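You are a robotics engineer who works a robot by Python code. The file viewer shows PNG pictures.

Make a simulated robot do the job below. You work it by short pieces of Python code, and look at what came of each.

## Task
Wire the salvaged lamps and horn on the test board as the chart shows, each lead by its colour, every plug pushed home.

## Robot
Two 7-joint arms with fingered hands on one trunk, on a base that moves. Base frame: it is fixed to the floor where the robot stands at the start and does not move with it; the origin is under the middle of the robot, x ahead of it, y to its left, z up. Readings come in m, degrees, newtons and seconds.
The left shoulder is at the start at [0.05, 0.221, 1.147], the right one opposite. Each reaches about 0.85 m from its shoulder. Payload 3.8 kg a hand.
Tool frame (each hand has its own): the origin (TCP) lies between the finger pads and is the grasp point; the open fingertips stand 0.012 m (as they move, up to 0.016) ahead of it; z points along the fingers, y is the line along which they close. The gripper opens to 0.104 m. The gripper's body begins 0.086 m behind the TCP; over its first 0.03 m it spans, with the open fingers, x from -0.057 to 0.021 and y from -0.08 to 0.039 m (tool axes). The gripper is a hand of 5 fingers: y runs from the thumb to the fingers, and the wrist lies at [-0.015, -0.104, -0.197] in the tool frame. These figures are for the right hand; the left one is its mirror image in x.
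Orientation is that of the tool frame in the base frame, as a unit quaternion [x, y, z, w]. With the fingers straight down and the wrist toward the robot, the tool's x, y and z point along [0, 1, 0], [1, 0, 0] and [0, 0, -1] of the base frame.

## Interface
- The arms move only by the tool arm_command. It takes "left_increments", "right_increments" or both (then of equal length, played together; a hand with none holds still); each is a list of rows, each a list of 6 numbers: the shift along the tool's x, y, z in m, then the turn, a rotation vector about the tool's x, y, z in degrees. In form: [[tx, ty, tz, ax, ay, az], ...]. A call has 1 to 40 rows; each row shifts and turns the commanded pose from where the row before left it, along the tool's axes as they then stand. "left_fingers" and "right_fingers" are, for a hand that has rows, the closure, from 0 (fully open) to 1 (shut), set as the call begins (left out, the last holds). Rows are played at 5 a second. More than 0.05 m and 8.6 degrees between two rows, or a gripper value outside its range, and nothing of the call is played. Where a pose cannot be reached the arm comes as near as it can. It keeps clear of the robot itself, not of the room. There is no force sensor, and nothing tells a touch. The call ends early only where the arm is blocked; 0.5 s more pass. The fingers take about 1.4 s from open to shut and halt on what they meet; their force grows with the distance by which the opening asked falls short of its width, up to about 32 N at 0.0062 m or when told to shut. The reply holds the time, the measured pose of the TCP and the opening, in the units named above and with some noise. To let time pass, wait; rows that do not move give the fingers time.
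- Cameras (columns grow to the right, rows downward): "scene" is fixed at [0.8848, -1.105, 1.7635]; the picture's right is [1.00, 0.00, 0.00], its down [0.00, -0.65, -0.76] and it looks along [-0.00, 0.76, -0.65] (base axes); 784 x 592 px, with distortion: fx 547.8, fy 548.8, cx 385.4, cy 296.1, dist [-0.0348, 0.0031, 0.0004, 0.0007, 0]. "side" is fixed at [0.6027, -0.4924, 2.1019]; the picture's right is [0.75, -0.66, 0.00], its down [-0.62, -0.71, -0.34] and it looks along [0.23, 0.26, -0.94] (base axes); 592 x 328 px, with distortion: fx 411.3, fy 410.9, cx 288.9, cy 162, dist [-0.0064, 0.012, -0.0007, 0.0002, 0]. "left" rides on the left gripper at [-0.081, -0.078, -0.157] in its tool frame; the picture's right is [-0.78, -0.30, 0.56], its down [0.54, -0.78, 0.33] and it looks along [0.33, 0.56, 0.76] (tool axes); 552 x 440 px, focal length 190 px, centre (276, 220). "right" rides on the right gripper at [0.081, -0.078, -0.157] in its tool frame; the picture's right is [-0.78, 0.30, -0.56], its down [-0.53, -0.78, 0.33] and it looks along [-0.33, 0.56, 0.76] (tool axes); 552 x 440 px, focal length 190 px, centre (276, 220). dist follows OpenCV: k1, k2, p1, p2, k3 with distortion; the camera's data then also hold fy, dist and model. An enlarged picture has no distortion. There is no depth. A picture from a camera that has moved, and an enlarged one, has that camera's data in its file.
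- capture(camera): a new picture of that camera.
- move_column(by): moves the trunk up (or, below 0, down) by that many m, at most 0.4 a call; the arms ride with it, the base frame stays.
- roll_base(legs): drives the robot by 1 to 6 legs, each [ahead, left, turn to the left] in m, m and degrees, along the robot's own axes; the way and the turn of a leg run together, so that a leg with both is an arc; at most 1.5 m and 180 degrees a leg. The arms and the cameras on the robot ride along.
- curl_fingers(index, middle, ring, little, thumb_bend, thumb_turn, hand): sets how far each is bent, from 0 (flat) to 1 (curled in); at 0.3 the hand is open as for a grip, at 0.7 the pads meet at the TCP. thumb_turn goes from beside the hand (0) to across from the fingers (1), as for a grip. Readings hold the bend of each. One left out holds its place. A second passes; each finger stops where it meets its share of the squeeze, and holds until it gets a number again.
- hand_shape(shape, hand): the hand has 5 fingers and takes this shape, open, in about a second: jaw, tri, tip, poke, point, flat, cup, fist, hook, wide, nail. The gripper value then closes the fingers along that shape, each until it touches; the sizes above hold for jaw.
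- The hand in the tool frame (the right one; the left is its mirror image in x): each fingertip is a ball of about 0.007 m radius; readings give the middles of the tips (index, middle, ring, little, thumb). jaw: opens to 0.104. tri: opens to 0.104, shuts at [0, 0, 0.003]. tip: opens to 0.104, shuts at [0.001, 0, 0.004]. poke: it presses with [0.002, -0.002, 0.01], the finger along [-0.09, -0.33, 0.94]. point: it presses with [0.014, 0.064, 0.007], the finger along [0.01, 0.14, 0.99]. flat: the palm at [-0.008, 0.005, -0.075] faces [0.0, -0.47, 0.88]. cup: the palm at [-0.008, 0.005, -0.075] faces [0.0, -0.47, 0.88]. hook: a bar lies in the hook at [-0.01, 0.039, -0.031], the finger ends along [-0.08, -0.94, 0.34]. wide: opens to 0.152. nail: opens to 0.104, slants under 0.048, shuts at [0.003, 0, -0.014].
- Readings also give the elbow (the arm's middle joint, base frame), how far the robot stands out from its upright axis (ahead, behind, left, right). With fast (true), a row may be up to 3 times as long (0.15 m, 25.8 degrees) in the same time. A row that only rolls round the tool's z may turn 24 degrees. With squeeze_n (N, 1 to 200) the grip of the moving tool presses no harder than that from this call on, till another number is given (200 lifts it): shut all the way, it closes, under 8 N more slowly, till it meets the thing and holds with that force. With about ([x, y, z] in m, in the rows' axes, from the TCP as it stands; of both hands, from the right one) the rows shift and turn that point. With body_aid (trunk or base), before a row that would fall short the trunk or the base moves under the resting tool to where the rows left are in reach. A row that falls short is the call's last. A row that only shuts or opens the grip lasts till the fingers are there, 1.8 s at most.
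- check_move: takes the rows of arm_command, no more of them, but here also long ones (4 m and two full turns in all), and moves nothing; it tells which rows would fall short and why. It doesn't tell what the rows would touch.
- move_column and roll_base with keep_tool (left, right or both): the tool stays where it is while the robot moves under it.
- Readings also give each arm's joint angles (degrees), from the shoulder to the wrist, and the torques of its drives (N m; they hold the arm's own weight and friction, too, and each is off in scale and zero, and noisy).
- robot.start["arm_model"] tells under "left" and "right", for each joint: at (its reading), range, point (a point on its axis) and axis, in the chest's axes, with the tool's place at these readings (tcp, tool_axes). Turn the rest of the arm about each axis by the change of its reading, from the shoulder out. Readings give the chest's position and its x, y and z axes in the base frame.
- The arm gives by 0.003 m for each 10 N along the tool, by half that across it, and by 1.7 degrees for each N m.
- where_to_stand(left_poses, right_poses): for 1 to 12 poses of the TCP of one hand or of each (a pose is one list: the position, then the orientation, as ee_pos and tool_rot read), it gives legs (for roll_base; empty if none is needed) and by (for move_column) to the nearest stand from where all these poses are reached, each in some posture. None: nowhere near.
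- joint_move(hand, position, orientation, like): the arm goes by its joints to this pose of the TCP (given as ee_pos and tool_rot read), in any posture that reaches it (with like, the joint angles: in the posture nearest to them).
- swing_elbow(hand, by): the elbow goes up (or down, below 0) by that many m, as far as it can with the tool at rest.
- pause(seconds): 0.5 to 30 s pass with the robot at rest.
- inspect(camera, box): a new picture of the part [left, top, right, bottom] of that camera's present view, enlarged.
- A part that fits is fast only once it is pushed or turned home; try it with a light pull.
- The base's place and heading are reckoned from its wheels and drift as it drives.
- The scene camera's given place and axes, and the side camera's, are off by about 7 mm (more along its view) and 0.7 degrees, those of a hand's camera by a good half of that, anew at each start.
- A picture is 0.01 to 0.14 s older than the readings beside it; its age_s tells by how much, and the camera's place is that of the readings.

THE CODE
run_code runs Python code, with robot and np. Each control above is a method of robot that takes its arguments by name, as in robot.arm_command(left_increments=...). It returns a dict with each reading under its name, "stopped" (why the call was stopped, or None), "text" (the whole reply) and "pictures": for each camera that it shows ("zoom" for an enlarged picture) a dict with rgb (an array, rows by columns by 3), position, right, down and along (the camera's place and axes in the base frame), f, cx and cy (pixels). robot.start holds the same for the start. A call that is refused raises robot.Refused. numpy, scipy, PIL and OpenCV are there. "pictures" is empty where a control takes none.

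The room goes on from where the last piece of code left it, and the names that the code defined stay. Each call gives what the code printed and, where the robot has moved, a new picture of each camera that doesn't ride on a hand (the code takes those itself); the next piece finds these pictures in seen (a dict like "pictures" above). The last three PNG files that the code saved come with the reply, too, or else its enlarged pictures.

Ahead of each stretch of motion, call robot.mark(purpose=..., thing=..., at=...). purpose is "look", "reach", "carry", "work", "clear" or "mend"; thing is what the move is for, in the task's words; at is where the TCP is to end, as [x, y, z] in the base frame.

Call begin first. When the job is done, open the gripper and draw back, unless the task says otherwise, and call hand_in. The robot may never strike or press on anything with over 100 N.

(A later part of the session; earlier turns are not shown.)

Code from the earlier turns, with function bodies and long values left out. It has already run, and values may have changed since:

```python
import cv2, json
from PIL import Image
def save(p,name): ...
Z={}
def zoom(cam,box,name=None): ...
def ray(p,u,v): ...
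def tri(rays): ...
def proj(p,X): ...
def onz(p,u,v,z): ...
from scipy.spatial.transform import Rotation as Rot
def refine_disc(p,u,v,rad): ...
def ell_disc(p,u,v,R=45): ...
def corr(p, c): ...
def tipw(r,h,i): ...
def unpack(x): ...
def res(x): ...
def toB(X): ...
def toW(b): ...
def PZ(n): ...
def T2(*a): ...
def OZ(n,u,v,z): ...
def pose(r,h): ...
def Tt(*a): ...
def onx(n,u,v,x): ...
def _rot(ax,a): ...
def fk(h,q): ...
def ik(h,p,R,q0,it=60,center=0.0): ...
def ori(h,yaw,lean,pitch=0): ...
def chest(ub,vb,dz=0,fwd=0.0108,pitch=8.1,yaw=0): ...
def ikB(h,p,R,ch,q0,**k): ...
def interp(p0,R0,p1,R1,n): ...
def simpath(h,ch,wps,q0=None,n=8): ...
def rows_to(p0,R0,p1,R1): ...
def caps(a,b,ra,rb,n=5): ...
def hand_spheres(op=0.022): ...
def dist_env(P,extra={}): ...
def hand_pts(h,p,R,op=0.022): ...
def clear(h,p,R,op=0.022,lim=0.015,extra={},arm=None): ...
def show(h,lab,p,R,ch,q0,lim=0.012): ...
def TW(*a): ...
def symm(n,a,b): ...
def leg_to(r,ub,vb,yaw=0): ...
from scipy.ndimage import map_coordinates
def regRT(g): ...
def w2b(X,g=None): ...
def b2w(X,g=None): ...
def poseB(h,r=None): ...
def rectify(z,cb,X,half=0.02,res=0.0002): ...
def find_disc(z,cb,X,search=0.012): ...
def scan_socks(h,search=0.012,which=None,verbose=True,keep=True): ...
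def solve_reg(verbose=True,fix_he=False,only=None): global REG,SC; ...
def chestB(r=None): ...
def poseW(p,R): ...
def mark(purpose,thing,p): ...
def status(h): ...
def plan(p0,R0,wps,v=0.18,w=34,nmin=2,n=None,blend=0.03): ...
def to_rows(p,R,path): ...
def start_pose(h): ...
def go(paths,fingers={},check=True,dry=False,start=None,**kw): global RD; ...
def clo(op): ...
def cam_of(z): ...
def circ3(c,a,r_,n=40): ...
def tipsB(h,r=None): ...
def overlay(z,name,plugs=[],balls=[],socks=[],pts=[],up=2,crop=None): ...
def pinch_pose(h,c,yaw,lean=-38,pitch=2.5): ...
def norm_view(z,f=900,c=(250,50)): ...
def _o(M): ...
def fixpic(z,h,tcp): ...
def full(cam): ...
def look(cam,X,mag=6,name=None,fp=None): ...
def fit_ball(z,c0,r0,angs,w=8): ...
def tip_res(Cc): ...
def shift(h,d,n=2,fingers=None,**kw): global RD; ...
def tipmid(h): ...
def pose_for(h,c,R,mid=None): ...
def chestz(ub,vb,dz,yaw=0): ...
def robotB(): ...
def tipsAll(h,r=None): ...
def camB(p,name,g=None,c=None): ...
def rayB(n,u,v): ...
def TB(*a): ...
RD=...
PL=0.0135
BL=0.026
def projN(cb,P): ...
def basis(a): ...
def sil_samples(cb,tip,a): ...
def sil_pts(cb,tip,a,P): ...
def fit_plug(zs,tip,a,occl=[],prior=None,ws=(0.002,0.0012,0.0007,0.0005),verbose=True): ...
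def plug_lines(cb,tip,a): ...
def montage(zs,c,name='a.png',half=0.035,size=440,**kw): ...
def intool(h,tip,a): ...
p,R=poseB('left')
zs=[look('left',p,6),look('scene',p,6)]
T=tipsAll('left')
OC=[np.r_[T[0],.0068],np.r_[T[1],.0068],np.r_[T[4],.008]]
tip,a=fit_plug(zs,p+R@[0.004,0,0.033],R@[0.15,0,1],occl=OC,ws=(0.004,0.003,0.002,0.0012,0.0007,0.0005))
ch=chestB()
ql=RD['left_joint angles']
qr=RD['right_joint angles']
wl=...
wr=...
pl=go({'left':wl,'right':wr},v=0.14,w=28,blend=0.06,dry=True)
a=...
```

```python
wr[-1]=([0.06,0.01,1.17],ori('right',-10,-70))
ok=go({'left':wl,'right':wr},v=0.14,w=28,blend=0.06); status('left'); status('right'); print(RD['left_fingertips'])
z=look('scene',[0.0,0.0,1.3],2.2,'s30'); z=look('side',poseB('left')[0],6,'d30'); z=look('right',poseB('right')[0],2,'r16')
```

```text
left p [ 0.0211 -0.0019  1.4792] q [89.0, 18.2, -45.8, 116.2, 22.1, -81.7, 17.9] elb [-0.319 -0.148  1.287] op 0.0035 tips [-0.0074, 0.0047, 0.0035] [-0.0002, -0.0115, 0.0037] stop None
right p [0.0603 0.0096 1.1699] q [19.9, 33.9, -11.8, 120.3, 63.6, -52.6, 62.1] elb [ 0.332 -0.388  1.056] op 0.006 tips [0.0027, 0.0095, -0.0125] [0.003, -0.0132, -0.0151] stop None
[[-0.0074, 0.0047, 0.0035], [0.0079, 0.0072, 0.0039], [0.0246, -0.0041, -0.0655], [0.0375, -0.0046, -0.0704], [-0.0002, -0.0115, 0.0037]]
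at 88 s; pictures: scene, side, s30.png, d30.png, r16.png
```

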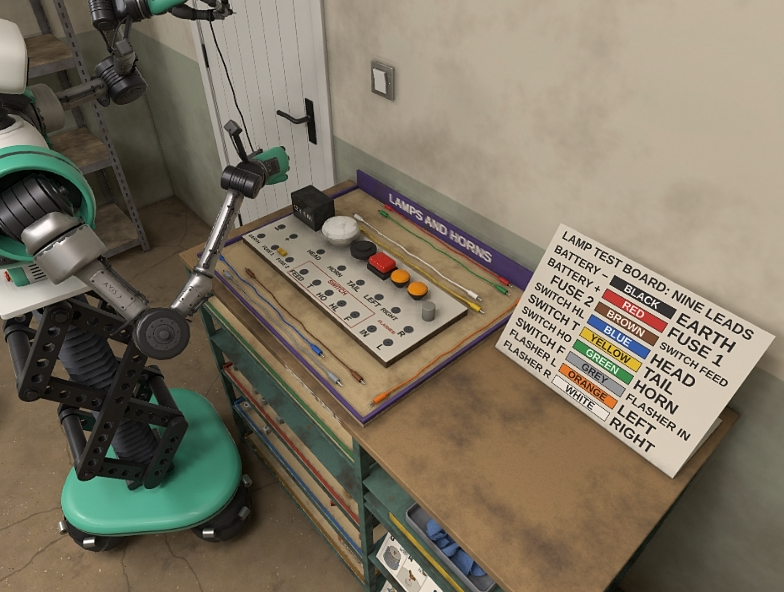

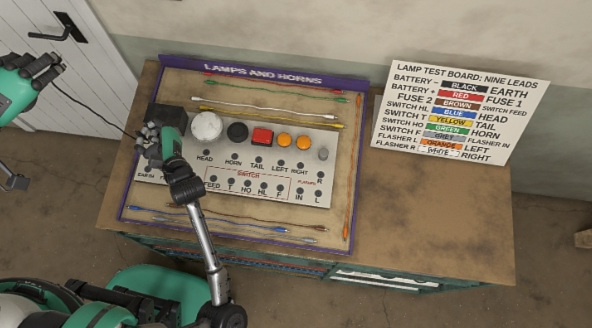

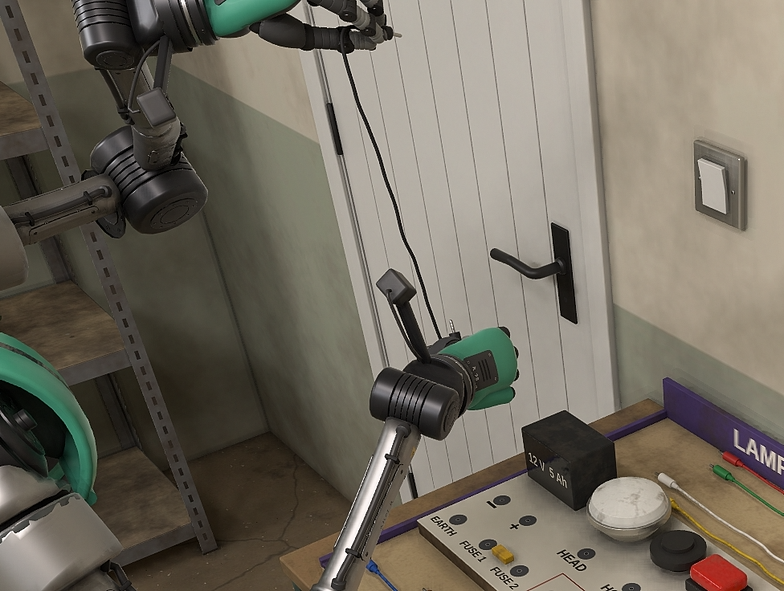

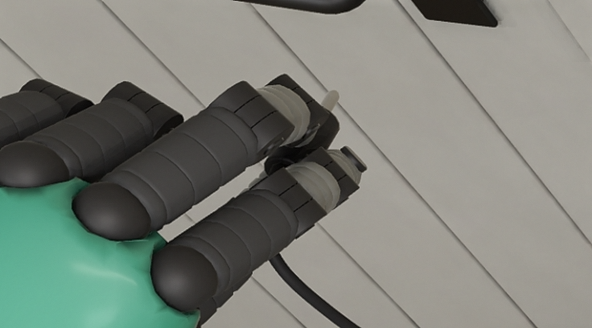

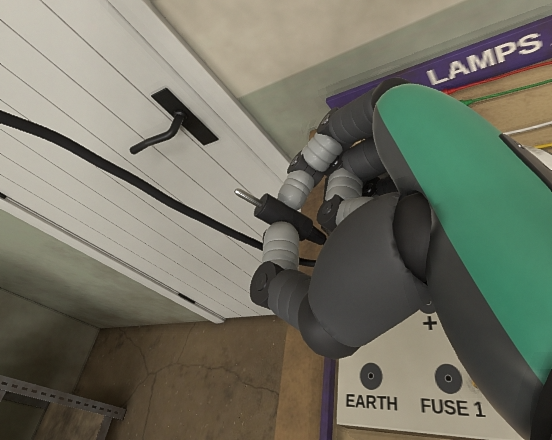

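```python
p,R=poseB('left'); zs=[look('side',p,6),look('scene',p,6)]
T=tipsAll('left')
montage(zs,p,balls=[T[0],T[1],T[4]],plugs=[(p+R@[0.001,-0.002,0.033],R[:,2])],half=0.045,size=600)
fp=full('right'); print(proj(cam_of(fp),p)); save(fp,'b.png')
```

```text
[-1477.7405  -915.5012]
at 88 s; pictures: a.png, b.png
```

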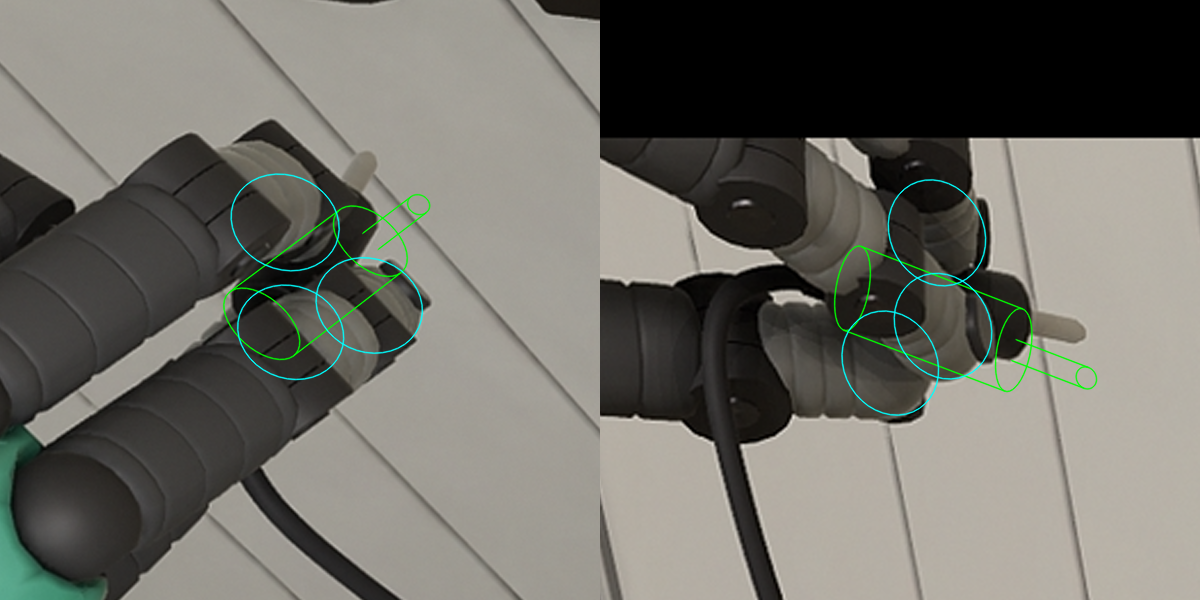

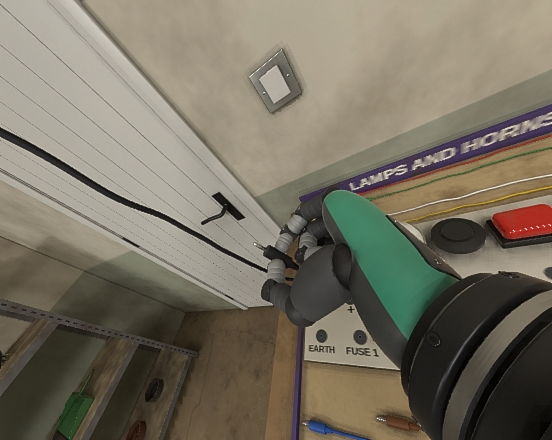

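```python
def mray(z,c,u,v,half,size):
    cb=cam_of(z); sc=cb['f']/((np.array(c)-cb['position'])@cb['along']); up=size/(2*half*sc); u0,v0=proj(cb,c)
    return ray(cb,u0+(u-size/2)/up,v0+(v-size/2)/up)
t1,e1=tri([mray(zs[0],p,371,153,.045,600),mray(zs[1],p,486,333,.045,600)])
t2,e2=tri([mray(zs[0],p,350,198,.045,600),mray(zs[1],p,421,318,.045,600)])
print(e1,e2); intool('left',t1,(t1-t2)/np.linalg.norm(t1-t2))
OC=[np.r_[T[0],.0075],np.r_[T[1],.0075],np.r_[T[4],.008]]
tip,a=fit_plug(zs,t1,t1-t2,occl=OC,ws=(0.001,0.0007,0.0005)); intool('left',tip,a)
montage(zs,p,balls=[T[0],T[1],T[4]],plugs=[(tip,a)],half=0.045,size=600)
```

```text
[np.float64(0.00028486526634417667), np.float64(0.0002848652663442626)] [np.float64(0.0006338921081989425), np.float64(0.0006338921081989839)]
left tip [10.8 -2.3 33.6] axis [ 0.302 -0.141  0.943] tilt 19.5 at tips xy [1.1 2.2] grip from front 18.4 | board tip [0.0145 0.031  1.468 ] axis [-0.234  0.9   -0.368]
fit n [7, 17] inl 0.97
left tip [10.9 -2.8 33.3] axis [ 0.325 -0.121  0.938] tilt 20.3 at tips xy [0.6 1. ] grip from front 18.2 | board tip [0.014  0.0306 1.4679] axis [-0.239  0.91  -0.339]
at 88 s; pictures: a.png
```

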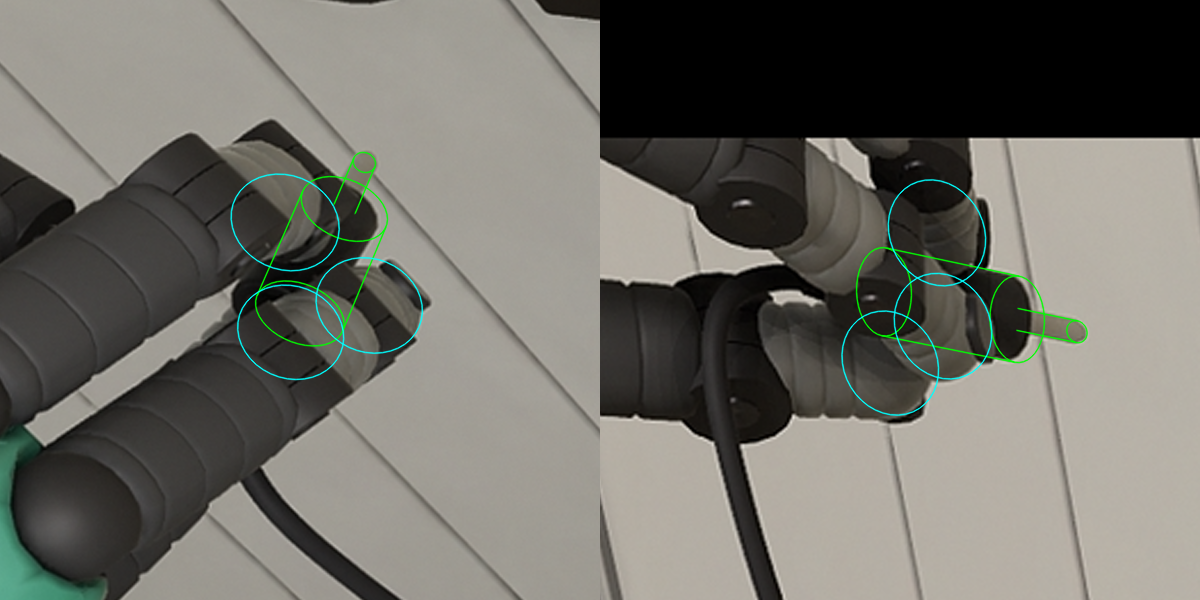

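```python
mark('clear','black lead, first plug (let it hang)',[0.15,-0.02,1.08])
p,R=poseB('right')
shift('right',[0,0,0],n=1,fingers=0.5)
ok=go({'right':[(p+[0.06,0,0.0],ori('right',-5,-55)),([0.15,-0.03,1.09],ori('right',0,-18))]},fingers={'right':0.0},v=0.1,w=30); status('right')
RD=robot.hand_shape(shape='tri',hand='right'); status('left'); print(RD['left_fingertips'])
z=look('scene',[0.03,-0.03,1.25],2.2,'s31'); z=look('right',[0.03,-0.03,1.05],2,'r17'); z=look('side',[0.03,-0.03,1.05],4,'d31')
```

```text
right p [ 0.1499 -0.028   1.0897] q [33.3, 52.0, -24.5, 123.3, 56.0, -78.0, 45.2] elb [ 0.402 -0.378  1.134] op 0.1001 tips [0.0012, 0.0544, 0.0036] [0.0001, -0.0602, 0.0023] stop None
left p [ 0.0211 -0.0017  1.4788] q [88.9, 18.2, -45.8, 116.3, 21.9, -81.5, 18.0] elb [-0.319 -0.148  1.287] op 0.0053 tips [-0.0074, 0.0047, 0.0035] [-0.0011, -0.0121, 0.0026] stop None
[[-0.0074, 0.0047, 0.0035], [0.0094, 0.0078, 0.0042], [0.0246, -0.0041, -0.0655], [0.0375, -0.0046, -0.0704], [-0.0011, -0.0121, 0.0026]]
at 94 s; pictures: scene, side, s31.png, r17.png, d31.png
```

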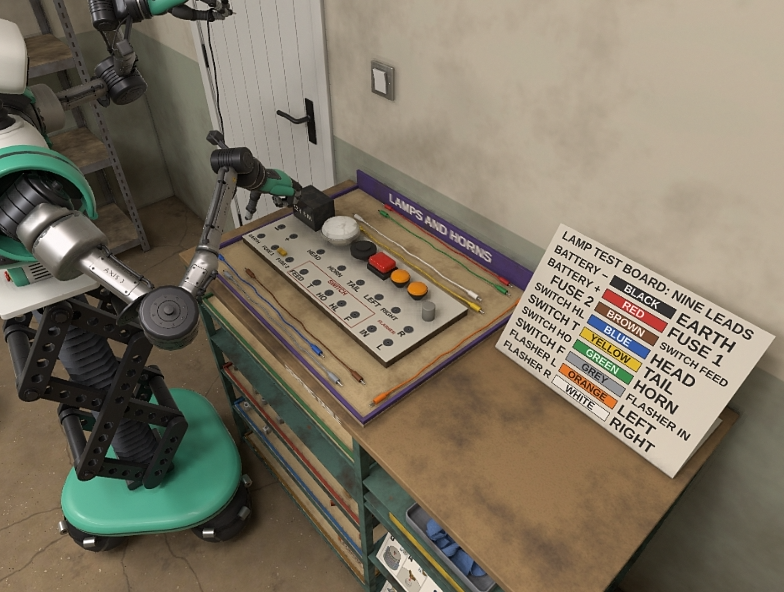

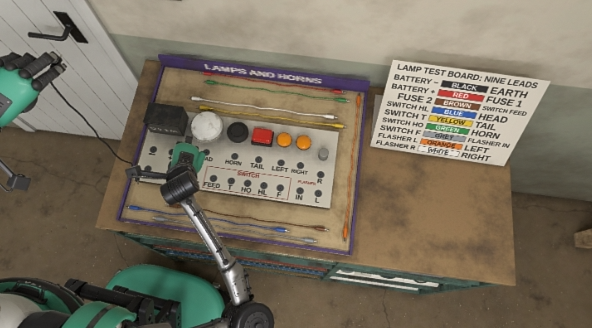

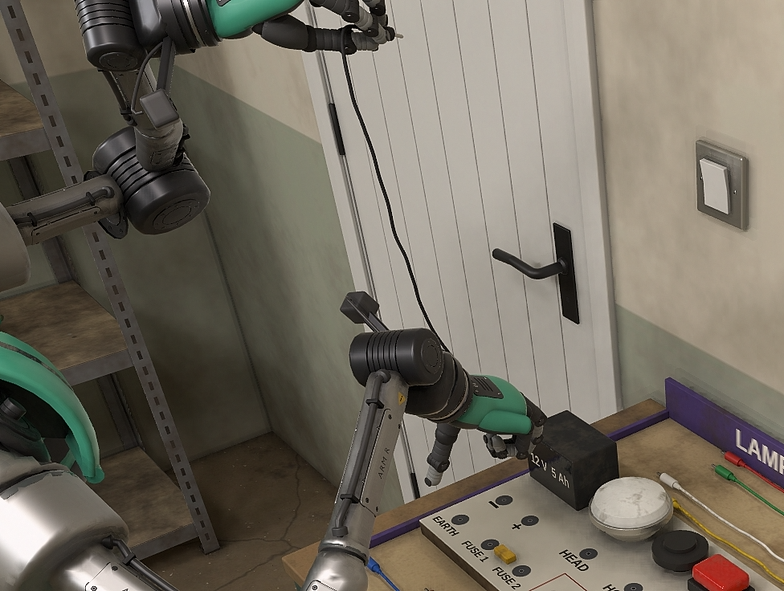

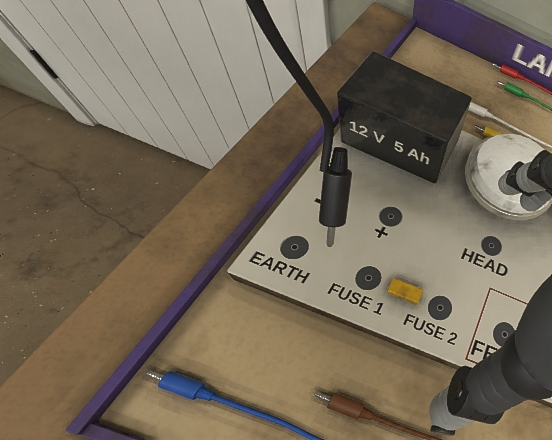

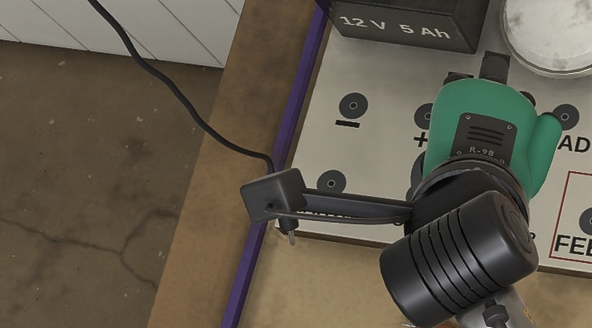

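```python
c=np.array([0.04,-0.04,1.08]); ZS=[]; rows=[]
fp=full('right')
for i in range(4):
    zs=[look('right',c,2.5,fp=fp),look('side',c,6)]; ZS.append(zs)
    montage(zs,c,name='t.png',half=0.09,size=300); rows.append(np.array(Image.open('t.png')))
    RD=robot.pause(seconds=0.5)
Image.fromarray(np.vstack([np.hstack(rows[:2]),np.hstack(rows[2:])])).save('a.png')
import os; os.remove('t.png')
o=scan_socks('right',0.006)
```

```text
right BAT- [0.9 1. ] sc 0.92 n 88 r 11.11
right BAT+ [0.9 1.1] sc 0.91 n 89 r 11.04
right EARTH [0.8 1. ] sc 0.95 n 90 r 11.19
right FUSE1 [0.9 1. ] sc 0.94 n 90 r 11.14
right FUSE2 [1. 1.] sc 0.94 n 90 r 11.13
right HEAD [1.  1.1] sc 0.92 n 90 r 11.04
right HL [1.4 1.1] sc 0.93 n 90 r 11.14
at 102 s; pictures: scene, side, a.png
```

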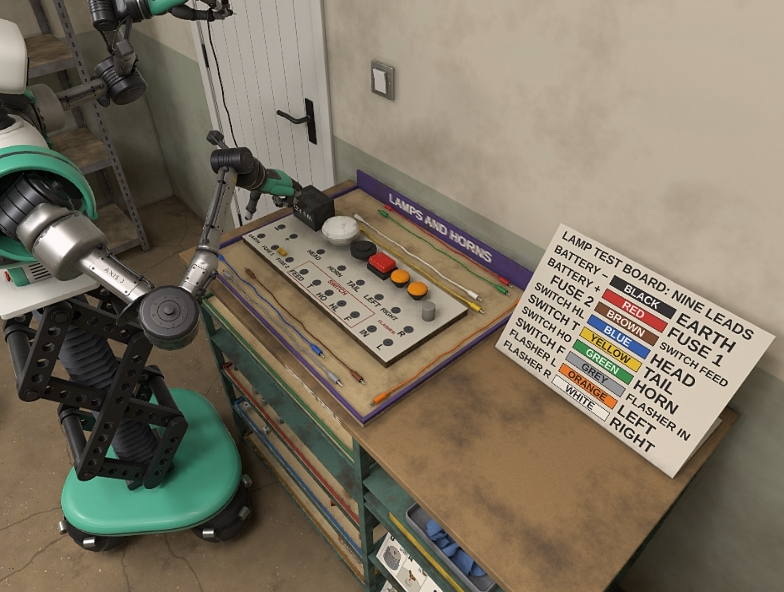

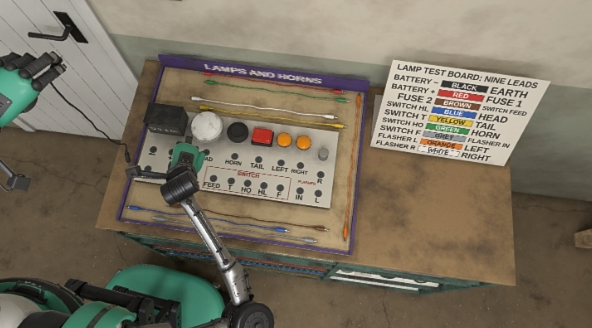

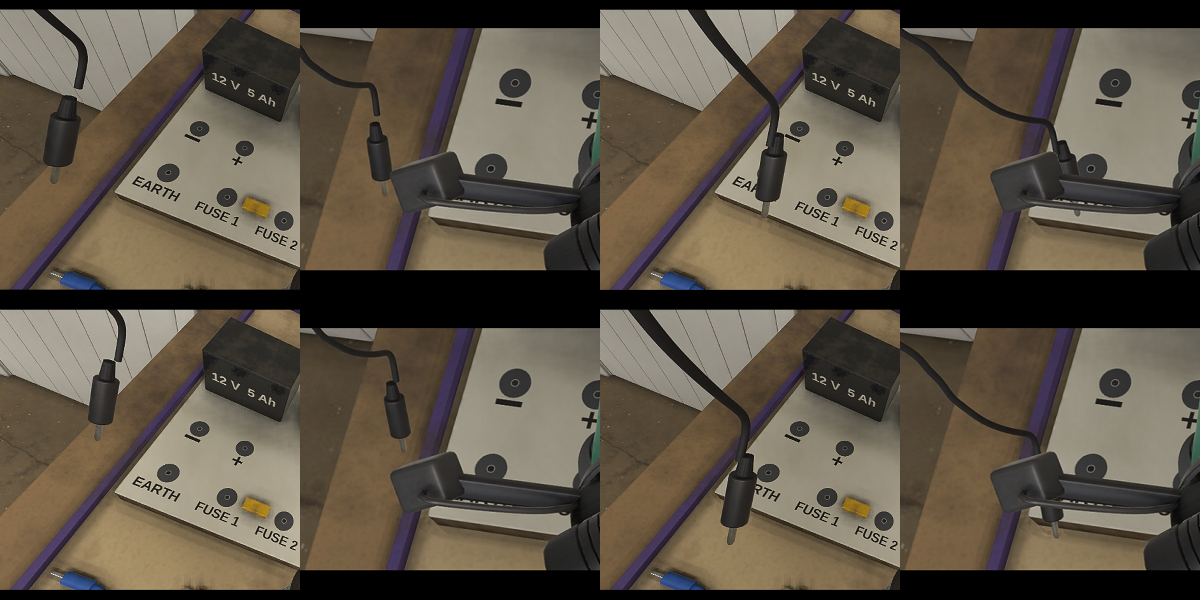

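```python
solve_reg()
zs=ZS[0]
t1,e1=tri([mray(zs[0],c,112,197,.09,300),mray(zs[1],c,131,200,.09,300)])
t2,e2=tri([mray(zs[0],c,125,112,.09,300),mray(zs[1],c,116,128,.09,300)])
t3,e3=tri([mray(zs[0],c,133,71,.09,300),mray(zs[1],c,109,92,.09,300)])
print(t1,e1,t2,e2,np.linalg.norm(t1-t2),(t1-t2)/np.linalg.norm(t1-t2),'kink',t3,e3)
print(poseB('left')[0],poseB('left')[1][:,2])
```

```text
rms 0.53 scale 1.0049+-0.0024 dz -0.0024+-0.0016
left [-2.   4.3 -1.1] [-0.14  0.    0.47] sd [0.4 0.3 1.1]
right [-0.3 -3.2  1.7] [-0.01  0.21  0.12] sd [0.3 0.4 1. ]
REG [ 0.552   0.0989 -0.0026 -0.8767] robot [-0.0537 -0.4754  0.0026] -5.368217486328774
[ 0.0377 -0.0718  1.0783] [np.float64(0.0009482667663558824), np.float64(0.0009482667663559508)] [ 0.0333 -0.04    1.1162] [np.float64(0.0008056030413011695), np.float64(0.0008056030413012389)] 0.04968132853700641 [ 0.0891 -0.6405 -0.7628] kink [ 0.0279 -0.0222  1.1264] [np.float64(0.000820157547804345), np.float64(0.0008201575478043821)]
[ 0.0202 -0.0028  1.4804] [ 0.0924  0.8857 -0.455 ]
at 102 s; pictures: none, as the robot has not moved
```

```python
ch=chestB(); qr=RD['right_joint angles']
ax=np.array([0.089,-0.64,-0.763]); tip0=np.array([0.037,-0.07,1.08]); g=tip0-ax*0.031; cab=np.array([0.027,-0.03,1.19])
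out=[]
for yw in(0,20,40,60,80):
  for P_ in(0,-10,-20,-30):
    for L_ in(-10,-15,-20,-25,-30,-35):
        R=ori('right',yw,L_,P_); p=g-R@[0,0,0.0035]; at=R.T@ax
        up=R.T@np.array([0,0,1.]); c0=R.T@(cab-p); cc=c0+up*(-0.092-c0[2])/up[2]
        tilt=np.degrees(np.arccos(at[2]))
        if tilt>19 or not(0.02<cc[0]<0.03): continue
        q,ep,er,P=ikB('right',p,R,ch,qr,center=0.1)
        print(yw,P_,L_,'ax',at.round(2),'cable',cc.round(3),q.round(0),'err %.3f'%(ep+er*.003),P[3].round(2))
```

```text
0 -30 -10 ax [-0.26 -0.17  0.95] cable [ 0.024 -0.033 -0.092] [ 98.  38. -90. 100.  93. -82.  63.] err 0.000 [ 0.34 -0.24  1.31]
20 -30 -15 ax [-0.12 -0.17  0.98] cable [ 0.025 -0.032 -0.092] [ 94.  37. -86.  96.  98. -82.  42.] err 0.000 [ 0.34 -0.24  1.29]
40 -20 -20 ax [ 0.01 -0.25  0.97] cable [ 0.027 -0.015 -0.092] [ 83.  39. -75.  97.  97. -80.  20.] err 0.000 [ 0.35 -0.25  1.25]
40 -30 -20 ax [ 0.   -0.09  1.  ] cable [ 0.027 -0.034 -0.092] [ 93.  33. -86.  88. 105. -83.  20.] err 0.000 [ 0.33 -0.23  1.29]
60 -10 -25 ax [ 0.12 -0.26  0.96] cable [ 0.029 -0.001 -0.092] [ 76.  38. -67.  91. 105. -81.  -5.] err 0.000 [ 0.35 -0.25  1.23]
60 -20 -20 ax [ 0.19 -0.11  0.98] cable [ 0.02  -0.018 -0.092] [ 88.  34. -80.  89. 106. -83.  -2.] err 0.000 [ 0.33 -0.23  1.27]
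60 -20 -25 ax [ 0.1  -0.11  0.99] cable [ 0.029 -0.019 -0.092] [ 87.  34. -79.  85. 109. -84.  -2.] err 0.000 [ 0.33 -0.23  1.26]
60 -30 -20 ax [0.19 0.04 0.98] cable [ 0.02  -0.037 -0.092] [ 96.  28. -91.  82. 111. -87.  -1.] err 0.000 [ 0.3  -0.22  1.3 ]
60 -30 -25 ax [0.1  0.04 0.99] cable [ 0.029 -0.038 -0.092] [ 95.  27. -90.  79. 114. -88.  -0.] err 0.000 [ 0.3  -0.22  1.3 ]
80 0 -25 ax [ 0.23 -0.2   0.95] cable [ 0.024  0.011 -0.092] [ 75.  34. -67.  82. 115. -86. -31.] err 0.000 [ 0.33 -0.24  1.22]
80 -10 -25 ax [ 0.23 -0.06  0.97] cable [ 0.024 -0.006 -0.092] [ 85.  32. -78.  80. 116. -87. -26.] err 0.000 [ 0.32 -0.23  1.26]
80 -20 -25 ax [0.23 0.07 0.97] cable [ 0.024 -0.024 -0.092] [ 93.  27. -88.  77. 117. -89. -23.] err 0.000 [ 0.3  -0.21  1.29]
80 -30 -25 ax [0.24 0.21 0.95] cable [ 0.024 -0.044 -0.092] [ 99.  21. -97.  72. 119. -92. -20.] err 0.000 [ 0.27 -0.2   1.31]
at 102 s; pictures: none, as the robot has not moved
```

```python
Rr=ori('right',45,-21,-20); ix=Rr[:,0]*[1,1,0]; ix/=np.linalg.norm(ix); pg=g-Rr@[0,0,0.0035]
mark('reach','black lead, first plug (hanging)',pg)
ok=go({'right':[(pg-0.07*ix,ori('right',40,-21,-17)),(pg+0.008*ix,Rr)]},v=0.045,w=25); status('right')
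RD=robot.pause(seconds=2)
ims=[]
for i in range(3):
    z=look('right',poseB('right')[0],3,'r18'); ims.append(z['rgb'][:,60:490]); RD=robot.pause(seconds=0.5)
Image.fromarray(np.hstack(ims)).save('b.png')
p,R=poseB('right'); zs=[look('right',p,4),look('scene',p,6),look('side',p,6)]; montage(zs,p,half=0.06)
```

```text
right p [ 0.028  -0.0554  1.1058] q [59.3, 25.4, -42.4, 96.1, 76.6, -101.8, 15.4] elb [ 0.295 -0.251  1.153] op 0.1022 tips [0.009, 0.0594, 0.0022] [0.0001, -0.0602, 0.0023] stop None
at 111 s; pictures: scene, side, r18.png, b.png, a.png
```

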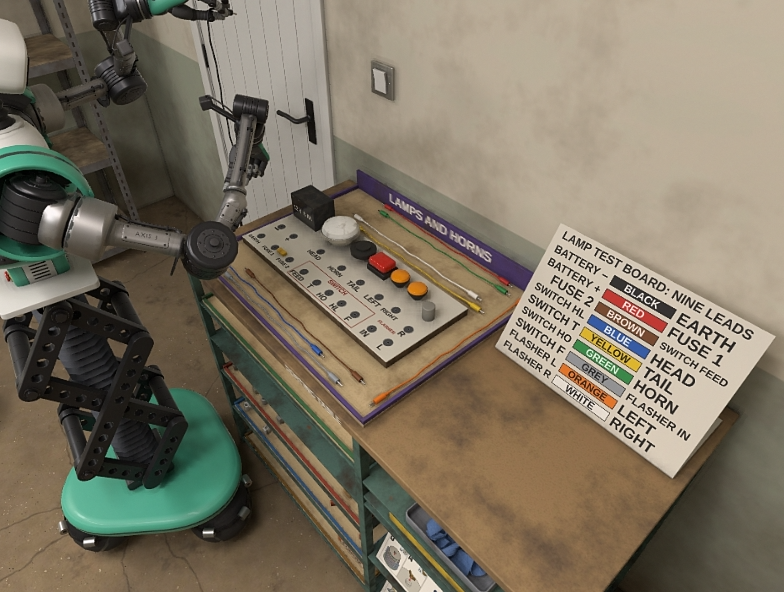

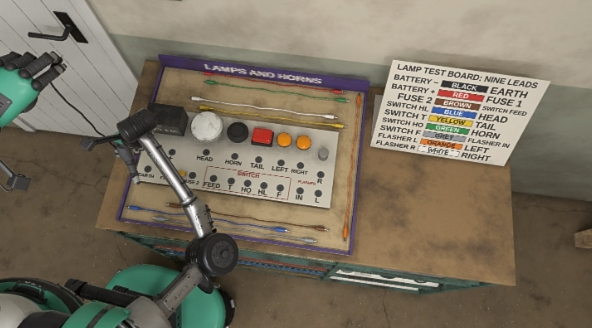

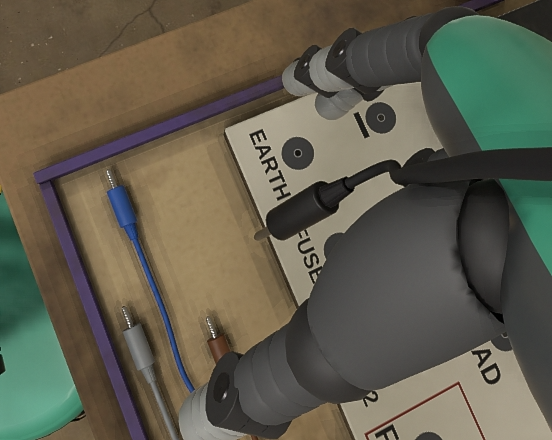

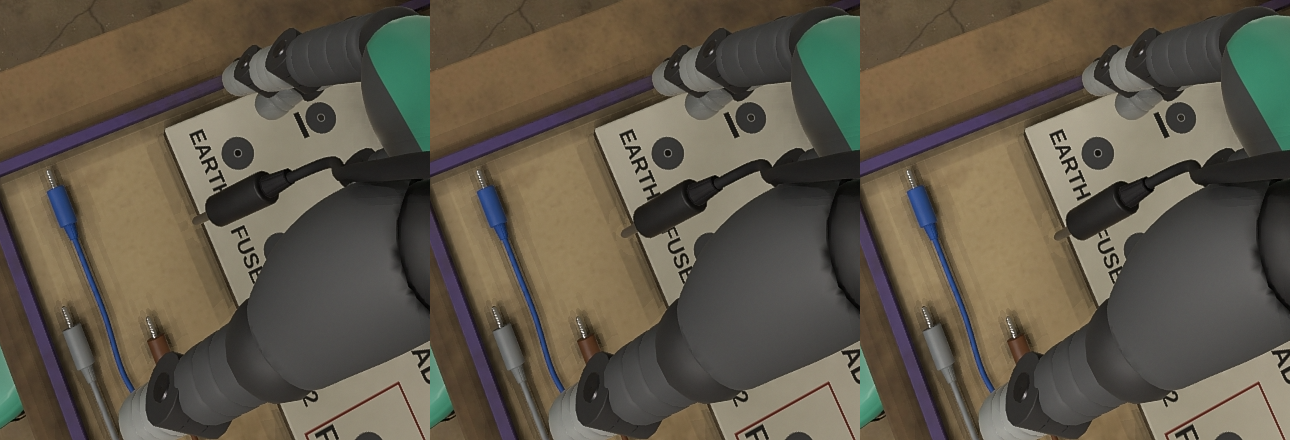

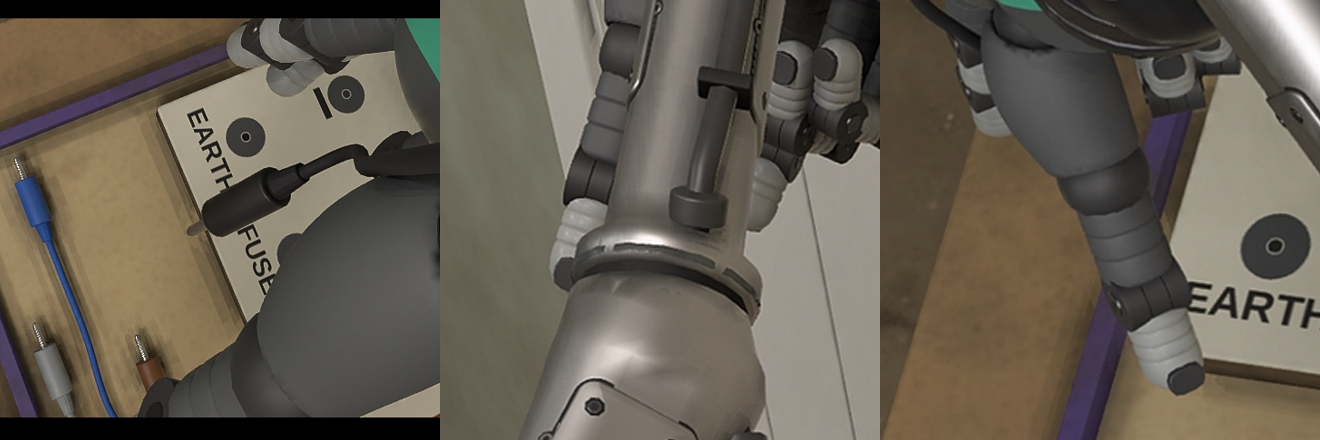

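```python
RD=robot.pause(seconds=1.0)
p,R=poseB('right'); z=look('right',p+R@[-0.005,0,0],6); cb=cam_of(z)
t1=onz(cam_of(Z['r18']),255,238,1.078); t2=onz(cam_of(Z['r18']),327,196,1.108)
print(np.linalg.norm(t1-t2))
for pr in (None,lambda t,a:[(t[2]-1.078)/0.001]):
    tip,a=fit_plug([z],t1,t1-t2,prior=pr,ws=(0.003,0.002,0.0012,0.0007,0.0005,0.0005)); intool('right',tip,a)
montage([z],p+R@[-0.005,0,0],plugs=[(tip,a)],half=0.04,size=700)
```

```text
0.039380036998252786
fit n [49] inl 0.98
right tip [-5.1  5.4 28.9] axis [ 0.077 -0.172  0.982] tilt 10.8 at tips xy [-7.1  9.8] grip from front 12.3 | board tip [ 0.0276 -0.0624  1.077 ] axis [ 0.032 -0.624 -0.781]
fit n [49] inl 0.98
right tip [-5.   5.3 28.6] axis [ 0.075 -0.169  0.983] tilt 10.7 at tips xy [-6.9  9.6] grip from front 12.1 | board tip [ 0.0276 -0.0625  1.0773] axis [ 0.032 -0.621 -0.783]
at 115 s; pictures: scene, side, a.png
```

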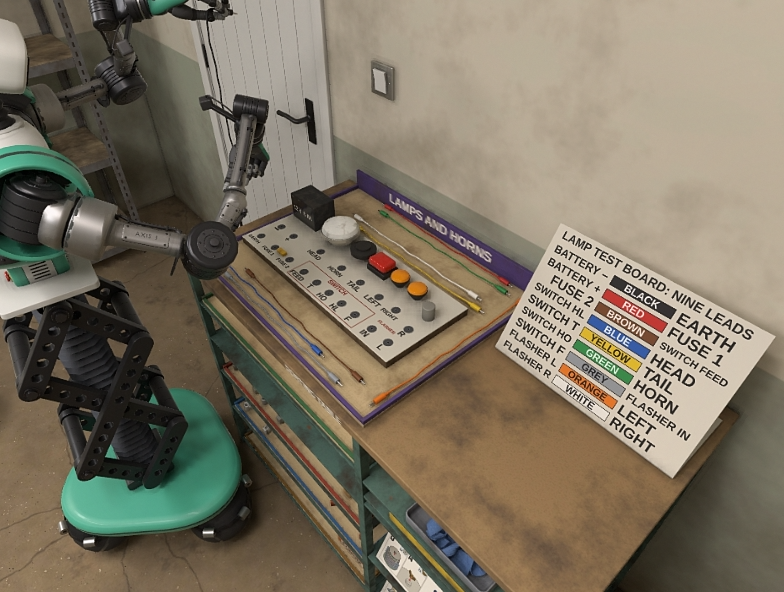

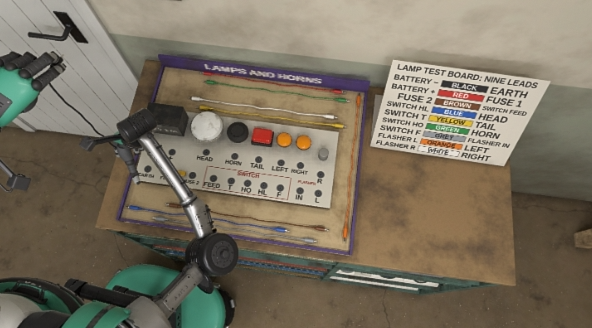

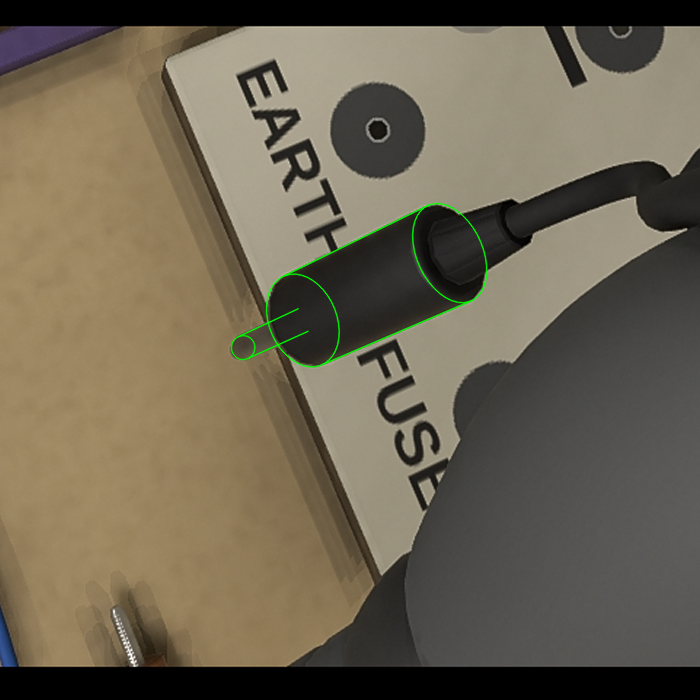

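```python
def align_pose(h,t,ax,grip=0.017,ky=1.0):
    p,R=poseB(h); gpt=t-ax*(PL+grip); sgn=1 if h=='right' else -1
    piv=np.array([sgn*0.024,-0.01,-0.092]); d=gpt-np.array([0,0,0.0035])
    ang=d[0]/0.0955; Rr=Rot.from_rotvec([0,ang,0]).as_matrix()
    p2=piv-Rr@piv; rest=gpt-(p2+Rr@[0,0,0.0035]); rest[1]*=ky
    return p+R@(p2+rest),R@Rr
t,ax=intool('right',tip,a)
go({'right':[align_pose('right',t,ax)]},fingers={'right':clo(0.032)},v=0.015,w=8); status('right')
RD=robot.pause(seconds=1.0)
p,R=poseB('right'); z=look('right',p,6); T=tipsAll('right'); OC=[np.r_[T[0],.0068],np.r_[T[1],.0068],np.r_[T[4],.008]]
tip,a=fit_plug([z],tip,a,occl=OC,prior=lambda t,a:[(t[2]-1.0773)/0.001],ws=(0.004,0.003,0.002,0.0012,0.0007,0.0005,0.0005)); intool('right',tip,a)
montage([z],p,plugs=[(tip,a)],balls=[T[0],T[1],T[4]],half=0.04,size=700)
```

```text
right tip [-5.   5.3 28.6] axis [ 0.075 -0.169  0.983] tilt 10.7 at tips xy [-6.9  9.6] grip from front 12.1 | board tip [ 0.0276 -0.0625  1.0773] axis [ 0.032 -0.621 -0.783]
right p [ 0.0266 -0.0417  1.1046] q [61.7, 24.0, -44.5, 93.8, 73.8, -101.8, 12.8] elb [ 0.29  -0.241  1.164] op 0.0319 tips [0.0089, 0.0228, 0.0034] [0.0002, -0.0244, 0.0029] stop None
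fit n [14] inl 0.85
right tip [ 5.4 -0.5 32. ] axis [0.164 0.008 0.986] tilt 9.4 at tips xy [ 0.6 -0.7] grip from front 15.4 | board tip [ 0.0239 -0.0592  1.0774] axis [-0.097 -0.521 -0.848]
at 121 s; pictures: scene, side, a.png
```

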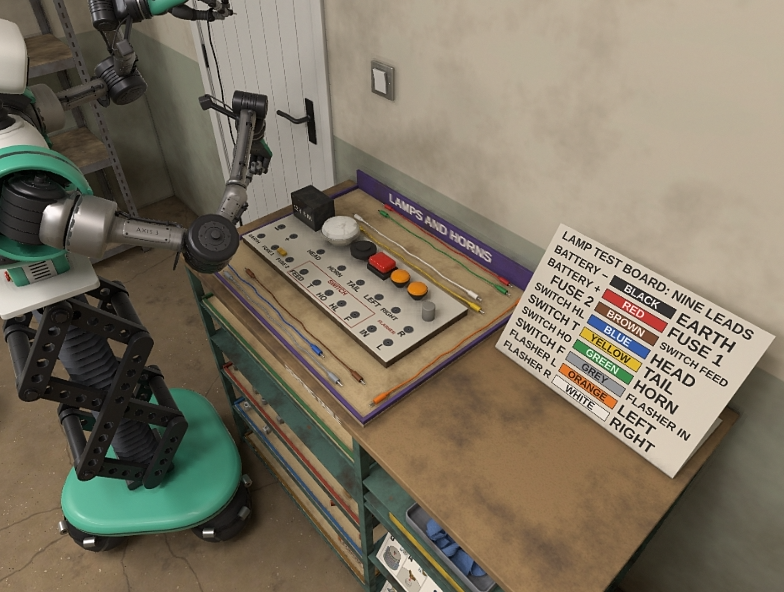

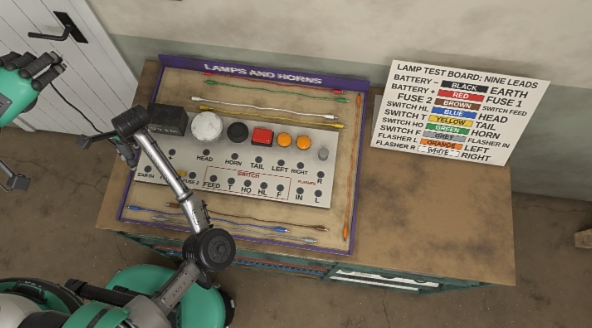

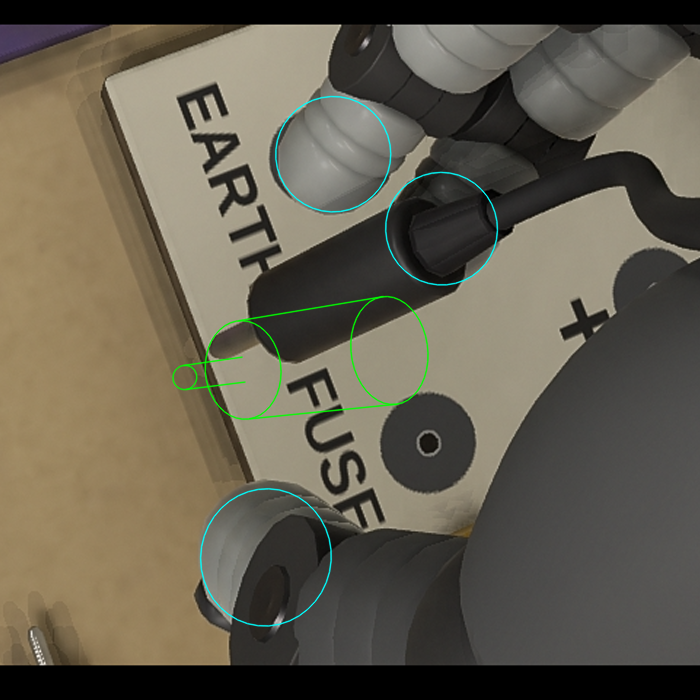

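```python
def edge_score(cb,G,tip,a):
    P,N=sil_samples(cb,tip,a); X,n=sil_pts(cb,tip,a,P); uv=projN(cb,X)-0.5
    return map_coordinates(G,[uv[:,1],uv[:,0]],order=1,mode='constant').mean()
def color_mask(rgb,col):
    hsv=cv2.cvtColor(cv2.GaussianBlur(rgb,(0,0),1),cv2.COLOR_RGB2HSV).astype(float); H,S_,V=hsv[...,0]*2,hsv[...,1]/255,hsv[...,2]
    m={'black':(V<58)&(S_<0.35),'red':((H<14)|(H>345))&(S_>0.5),'green':(H>105)&(H<150)&(S_>0.4),'blue':(H>200)&(H<240)&(S_>0.4),'yellow':(H>40)&(H<62)&(S_>0.68),
       'orange':(H>14)&(H<36)&(S_>0.7),'brown':(H>8)&(H<27)&(S_>0.42)&(V<170),'white':(S_<0.14)&(V>150),'grey':(S_<0.12)&(V>80)&(V<190)}[col]
    return m.astype(np.float32)
def coarse(z,tip,a,col,e1,e2,rng=0.016,step=0.001):
    cb=cam_of(z); M=color_mask(z['rgb'],col); best=None
    P,N=sil_samples(cb,tip,a); body=np.abs(P[:,1])>0.0016
    X,n=sil_pts(cb,tip,a,P[body]); c=tip-a*(PL+BL/2); uv=projN(cb,X); uc=projN(cb,[c])[0]
    inn=np.vstack([uc+(uv-uc)*0.8,uc+(uv-uc)*0.4]); out=uc+(uv-uc)*1.25
    for i in np.arange(-rng,rng+1e-9,step):
        for j in np.arange(-rng,rng+1e-9,step):
            d=e1*i+e2*j; s=projN(cb,[c+d])[0]-uc-0.5
            sc=map_coordinates(M,(inn+s).T[::-1],order=1).mean()-map_coordinates(M,(out+s).T[::-1],order=1).mean()
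            if best is None or sc>best[0]: best=(sc,d)
    return tip+best[1],best[0]
def plug_in_hand(h,t,ax,col,zprior=None,mag=6,show=True,name='a.png'):
    p,R=poseB(h); z=look(h,p,mag); T=tipsAll(h); OC=[np.r_[T[0],.0068],np.r_[T[1],.0068],np.r_[T[4],.008]]
    tip,a=p+R@t,R@ax
    if zprior: tip=tip+a*(zprior-tip[2])/a[2]
    tip,sc=coarse(z,tip,a,col,np.array([1.,0,0]),np.array([0,1.,0]))
    OC=[o for o in OC if np.linalg.norm(o[:3]-cam_of(z)['position'])<np.linalg.norm(tip-a*0.03-cam_of(z)['position'])]
    tip,a=fit_plug([z],tip,a,occl=OC,prior=(lambda t,a:[(t[2]-zprior)/0.001]) if zprior else None,ws=(0.002,0.0012,0.0007,0.0005,0.0005))
    if show: montage([z],p,name=name,plugs=[(tip,a)],balls=[T[0],T[1],T[4]],half=0.04,size=600)
    print('coarse %.2f'%sc,end=' '); return (tip,a)+intool(h,tip,a)
tip,a,t,ax=plug_in_hand('right',np.array([0,0,0.03]),np.array([0.1,-0.17,0.98]),'black',1.0775)
RD=robot.pause(seconds=0.5)
tip,a,t,ax=plug_in_hand('right',t,ax,'black',1.0775,name='b.png')
```

```text
fit n [50] inl 0.98
coarse 0.93 right tip [ 2.9  3.6 29.2] axis [ 0.097 -0.205  0.974] tilt 13.1 at tips xy [0.4 9. ] grip from front 12.9 | board tip [ 0.0229 -0.0538  1.0779] axis [ 0.096 -0.617 -0.781]
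fit n [50] inl 0.98
coarse 0.95 right tip [ 3.   3.6 29.2] axis [ 0.098 -0.206  0.974] tilt 13.2 at tips xy [0.4 9.1] grip from front 12.9 | board tip [ 0.0229 -0.0538  1.0778] axis [ 0.095 -0.618 -0.781]
at 125 s; pictures: scene, side, a.png, b.png
```

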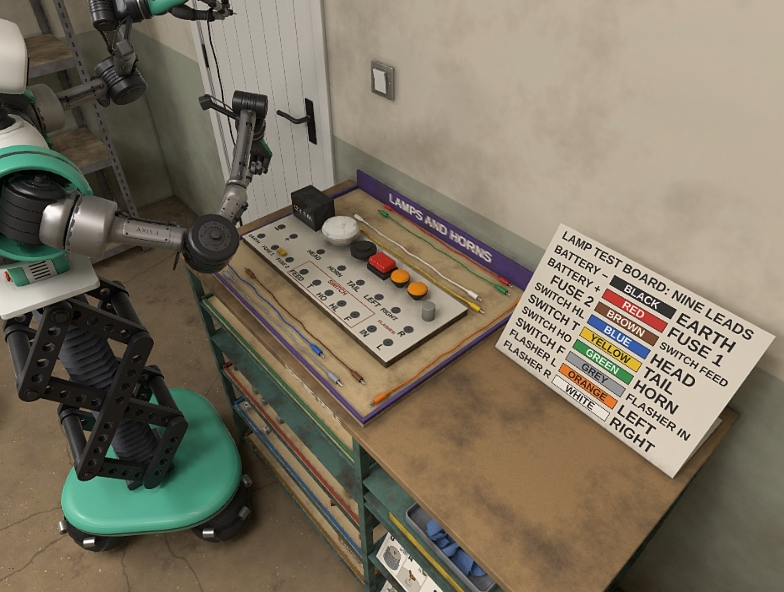

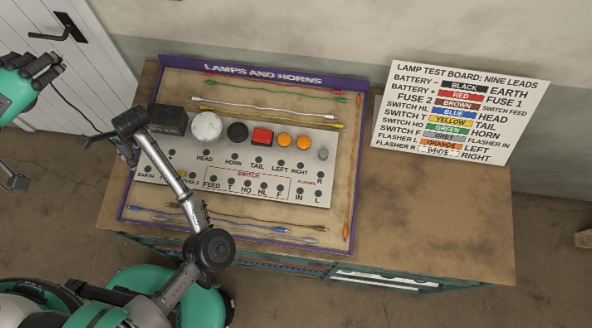

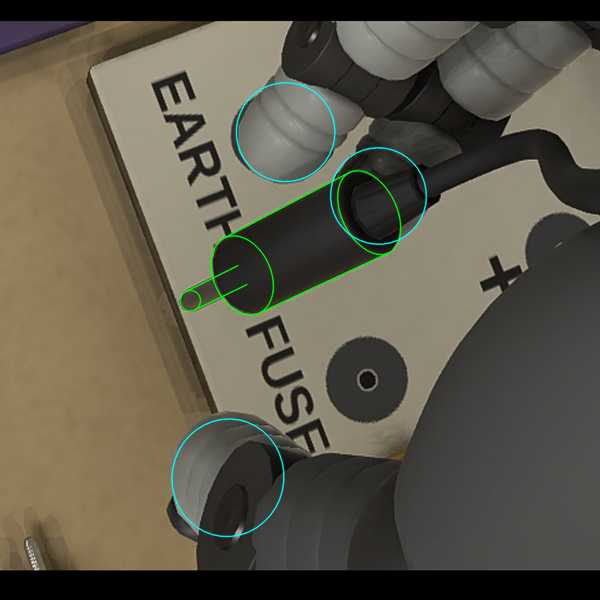

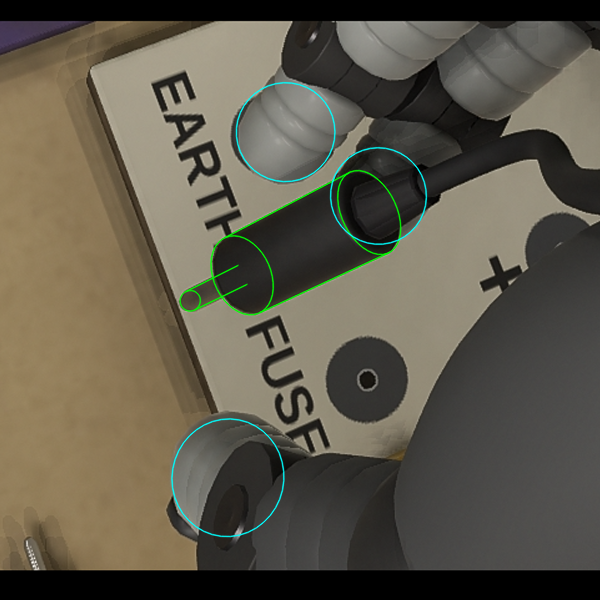

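```python
shift('right',[0,0,0.001],n=1,fingers=1.0,squeeze_n=6); status('right'); print(RD['right_fingertips'])
p,R=poseB('right'); zs=[look('right',p,6),look('scene',p,6),look('side',p,6)]; T=tipsAll('right')
montage(zs,p,half=0.045,balls=[T[0],T[1],T[4]])
```

```text
right p [ 0.0259 -0.0412  1.1052] q [61.7, 23.9, -44.5, 93.7, 73.9, -101.8, 12.8] elb [ 0.287 -0.24   1.162] op 0.0 tips [0.0081, 0.0022, 0.0035] [-0.0007, -0.0145, 0.0041] stop None
[[0.0081, 0.0022, 0.0035], [-0.0093, 0.0057, 0.0039], [-0.0243, -0.0074, -0.0582], [-0.0364, -0.0085, -0.064], [-0.0007, -0.0145, 0.0041]]
at 130 s; pictures: scene, side, a.png
```

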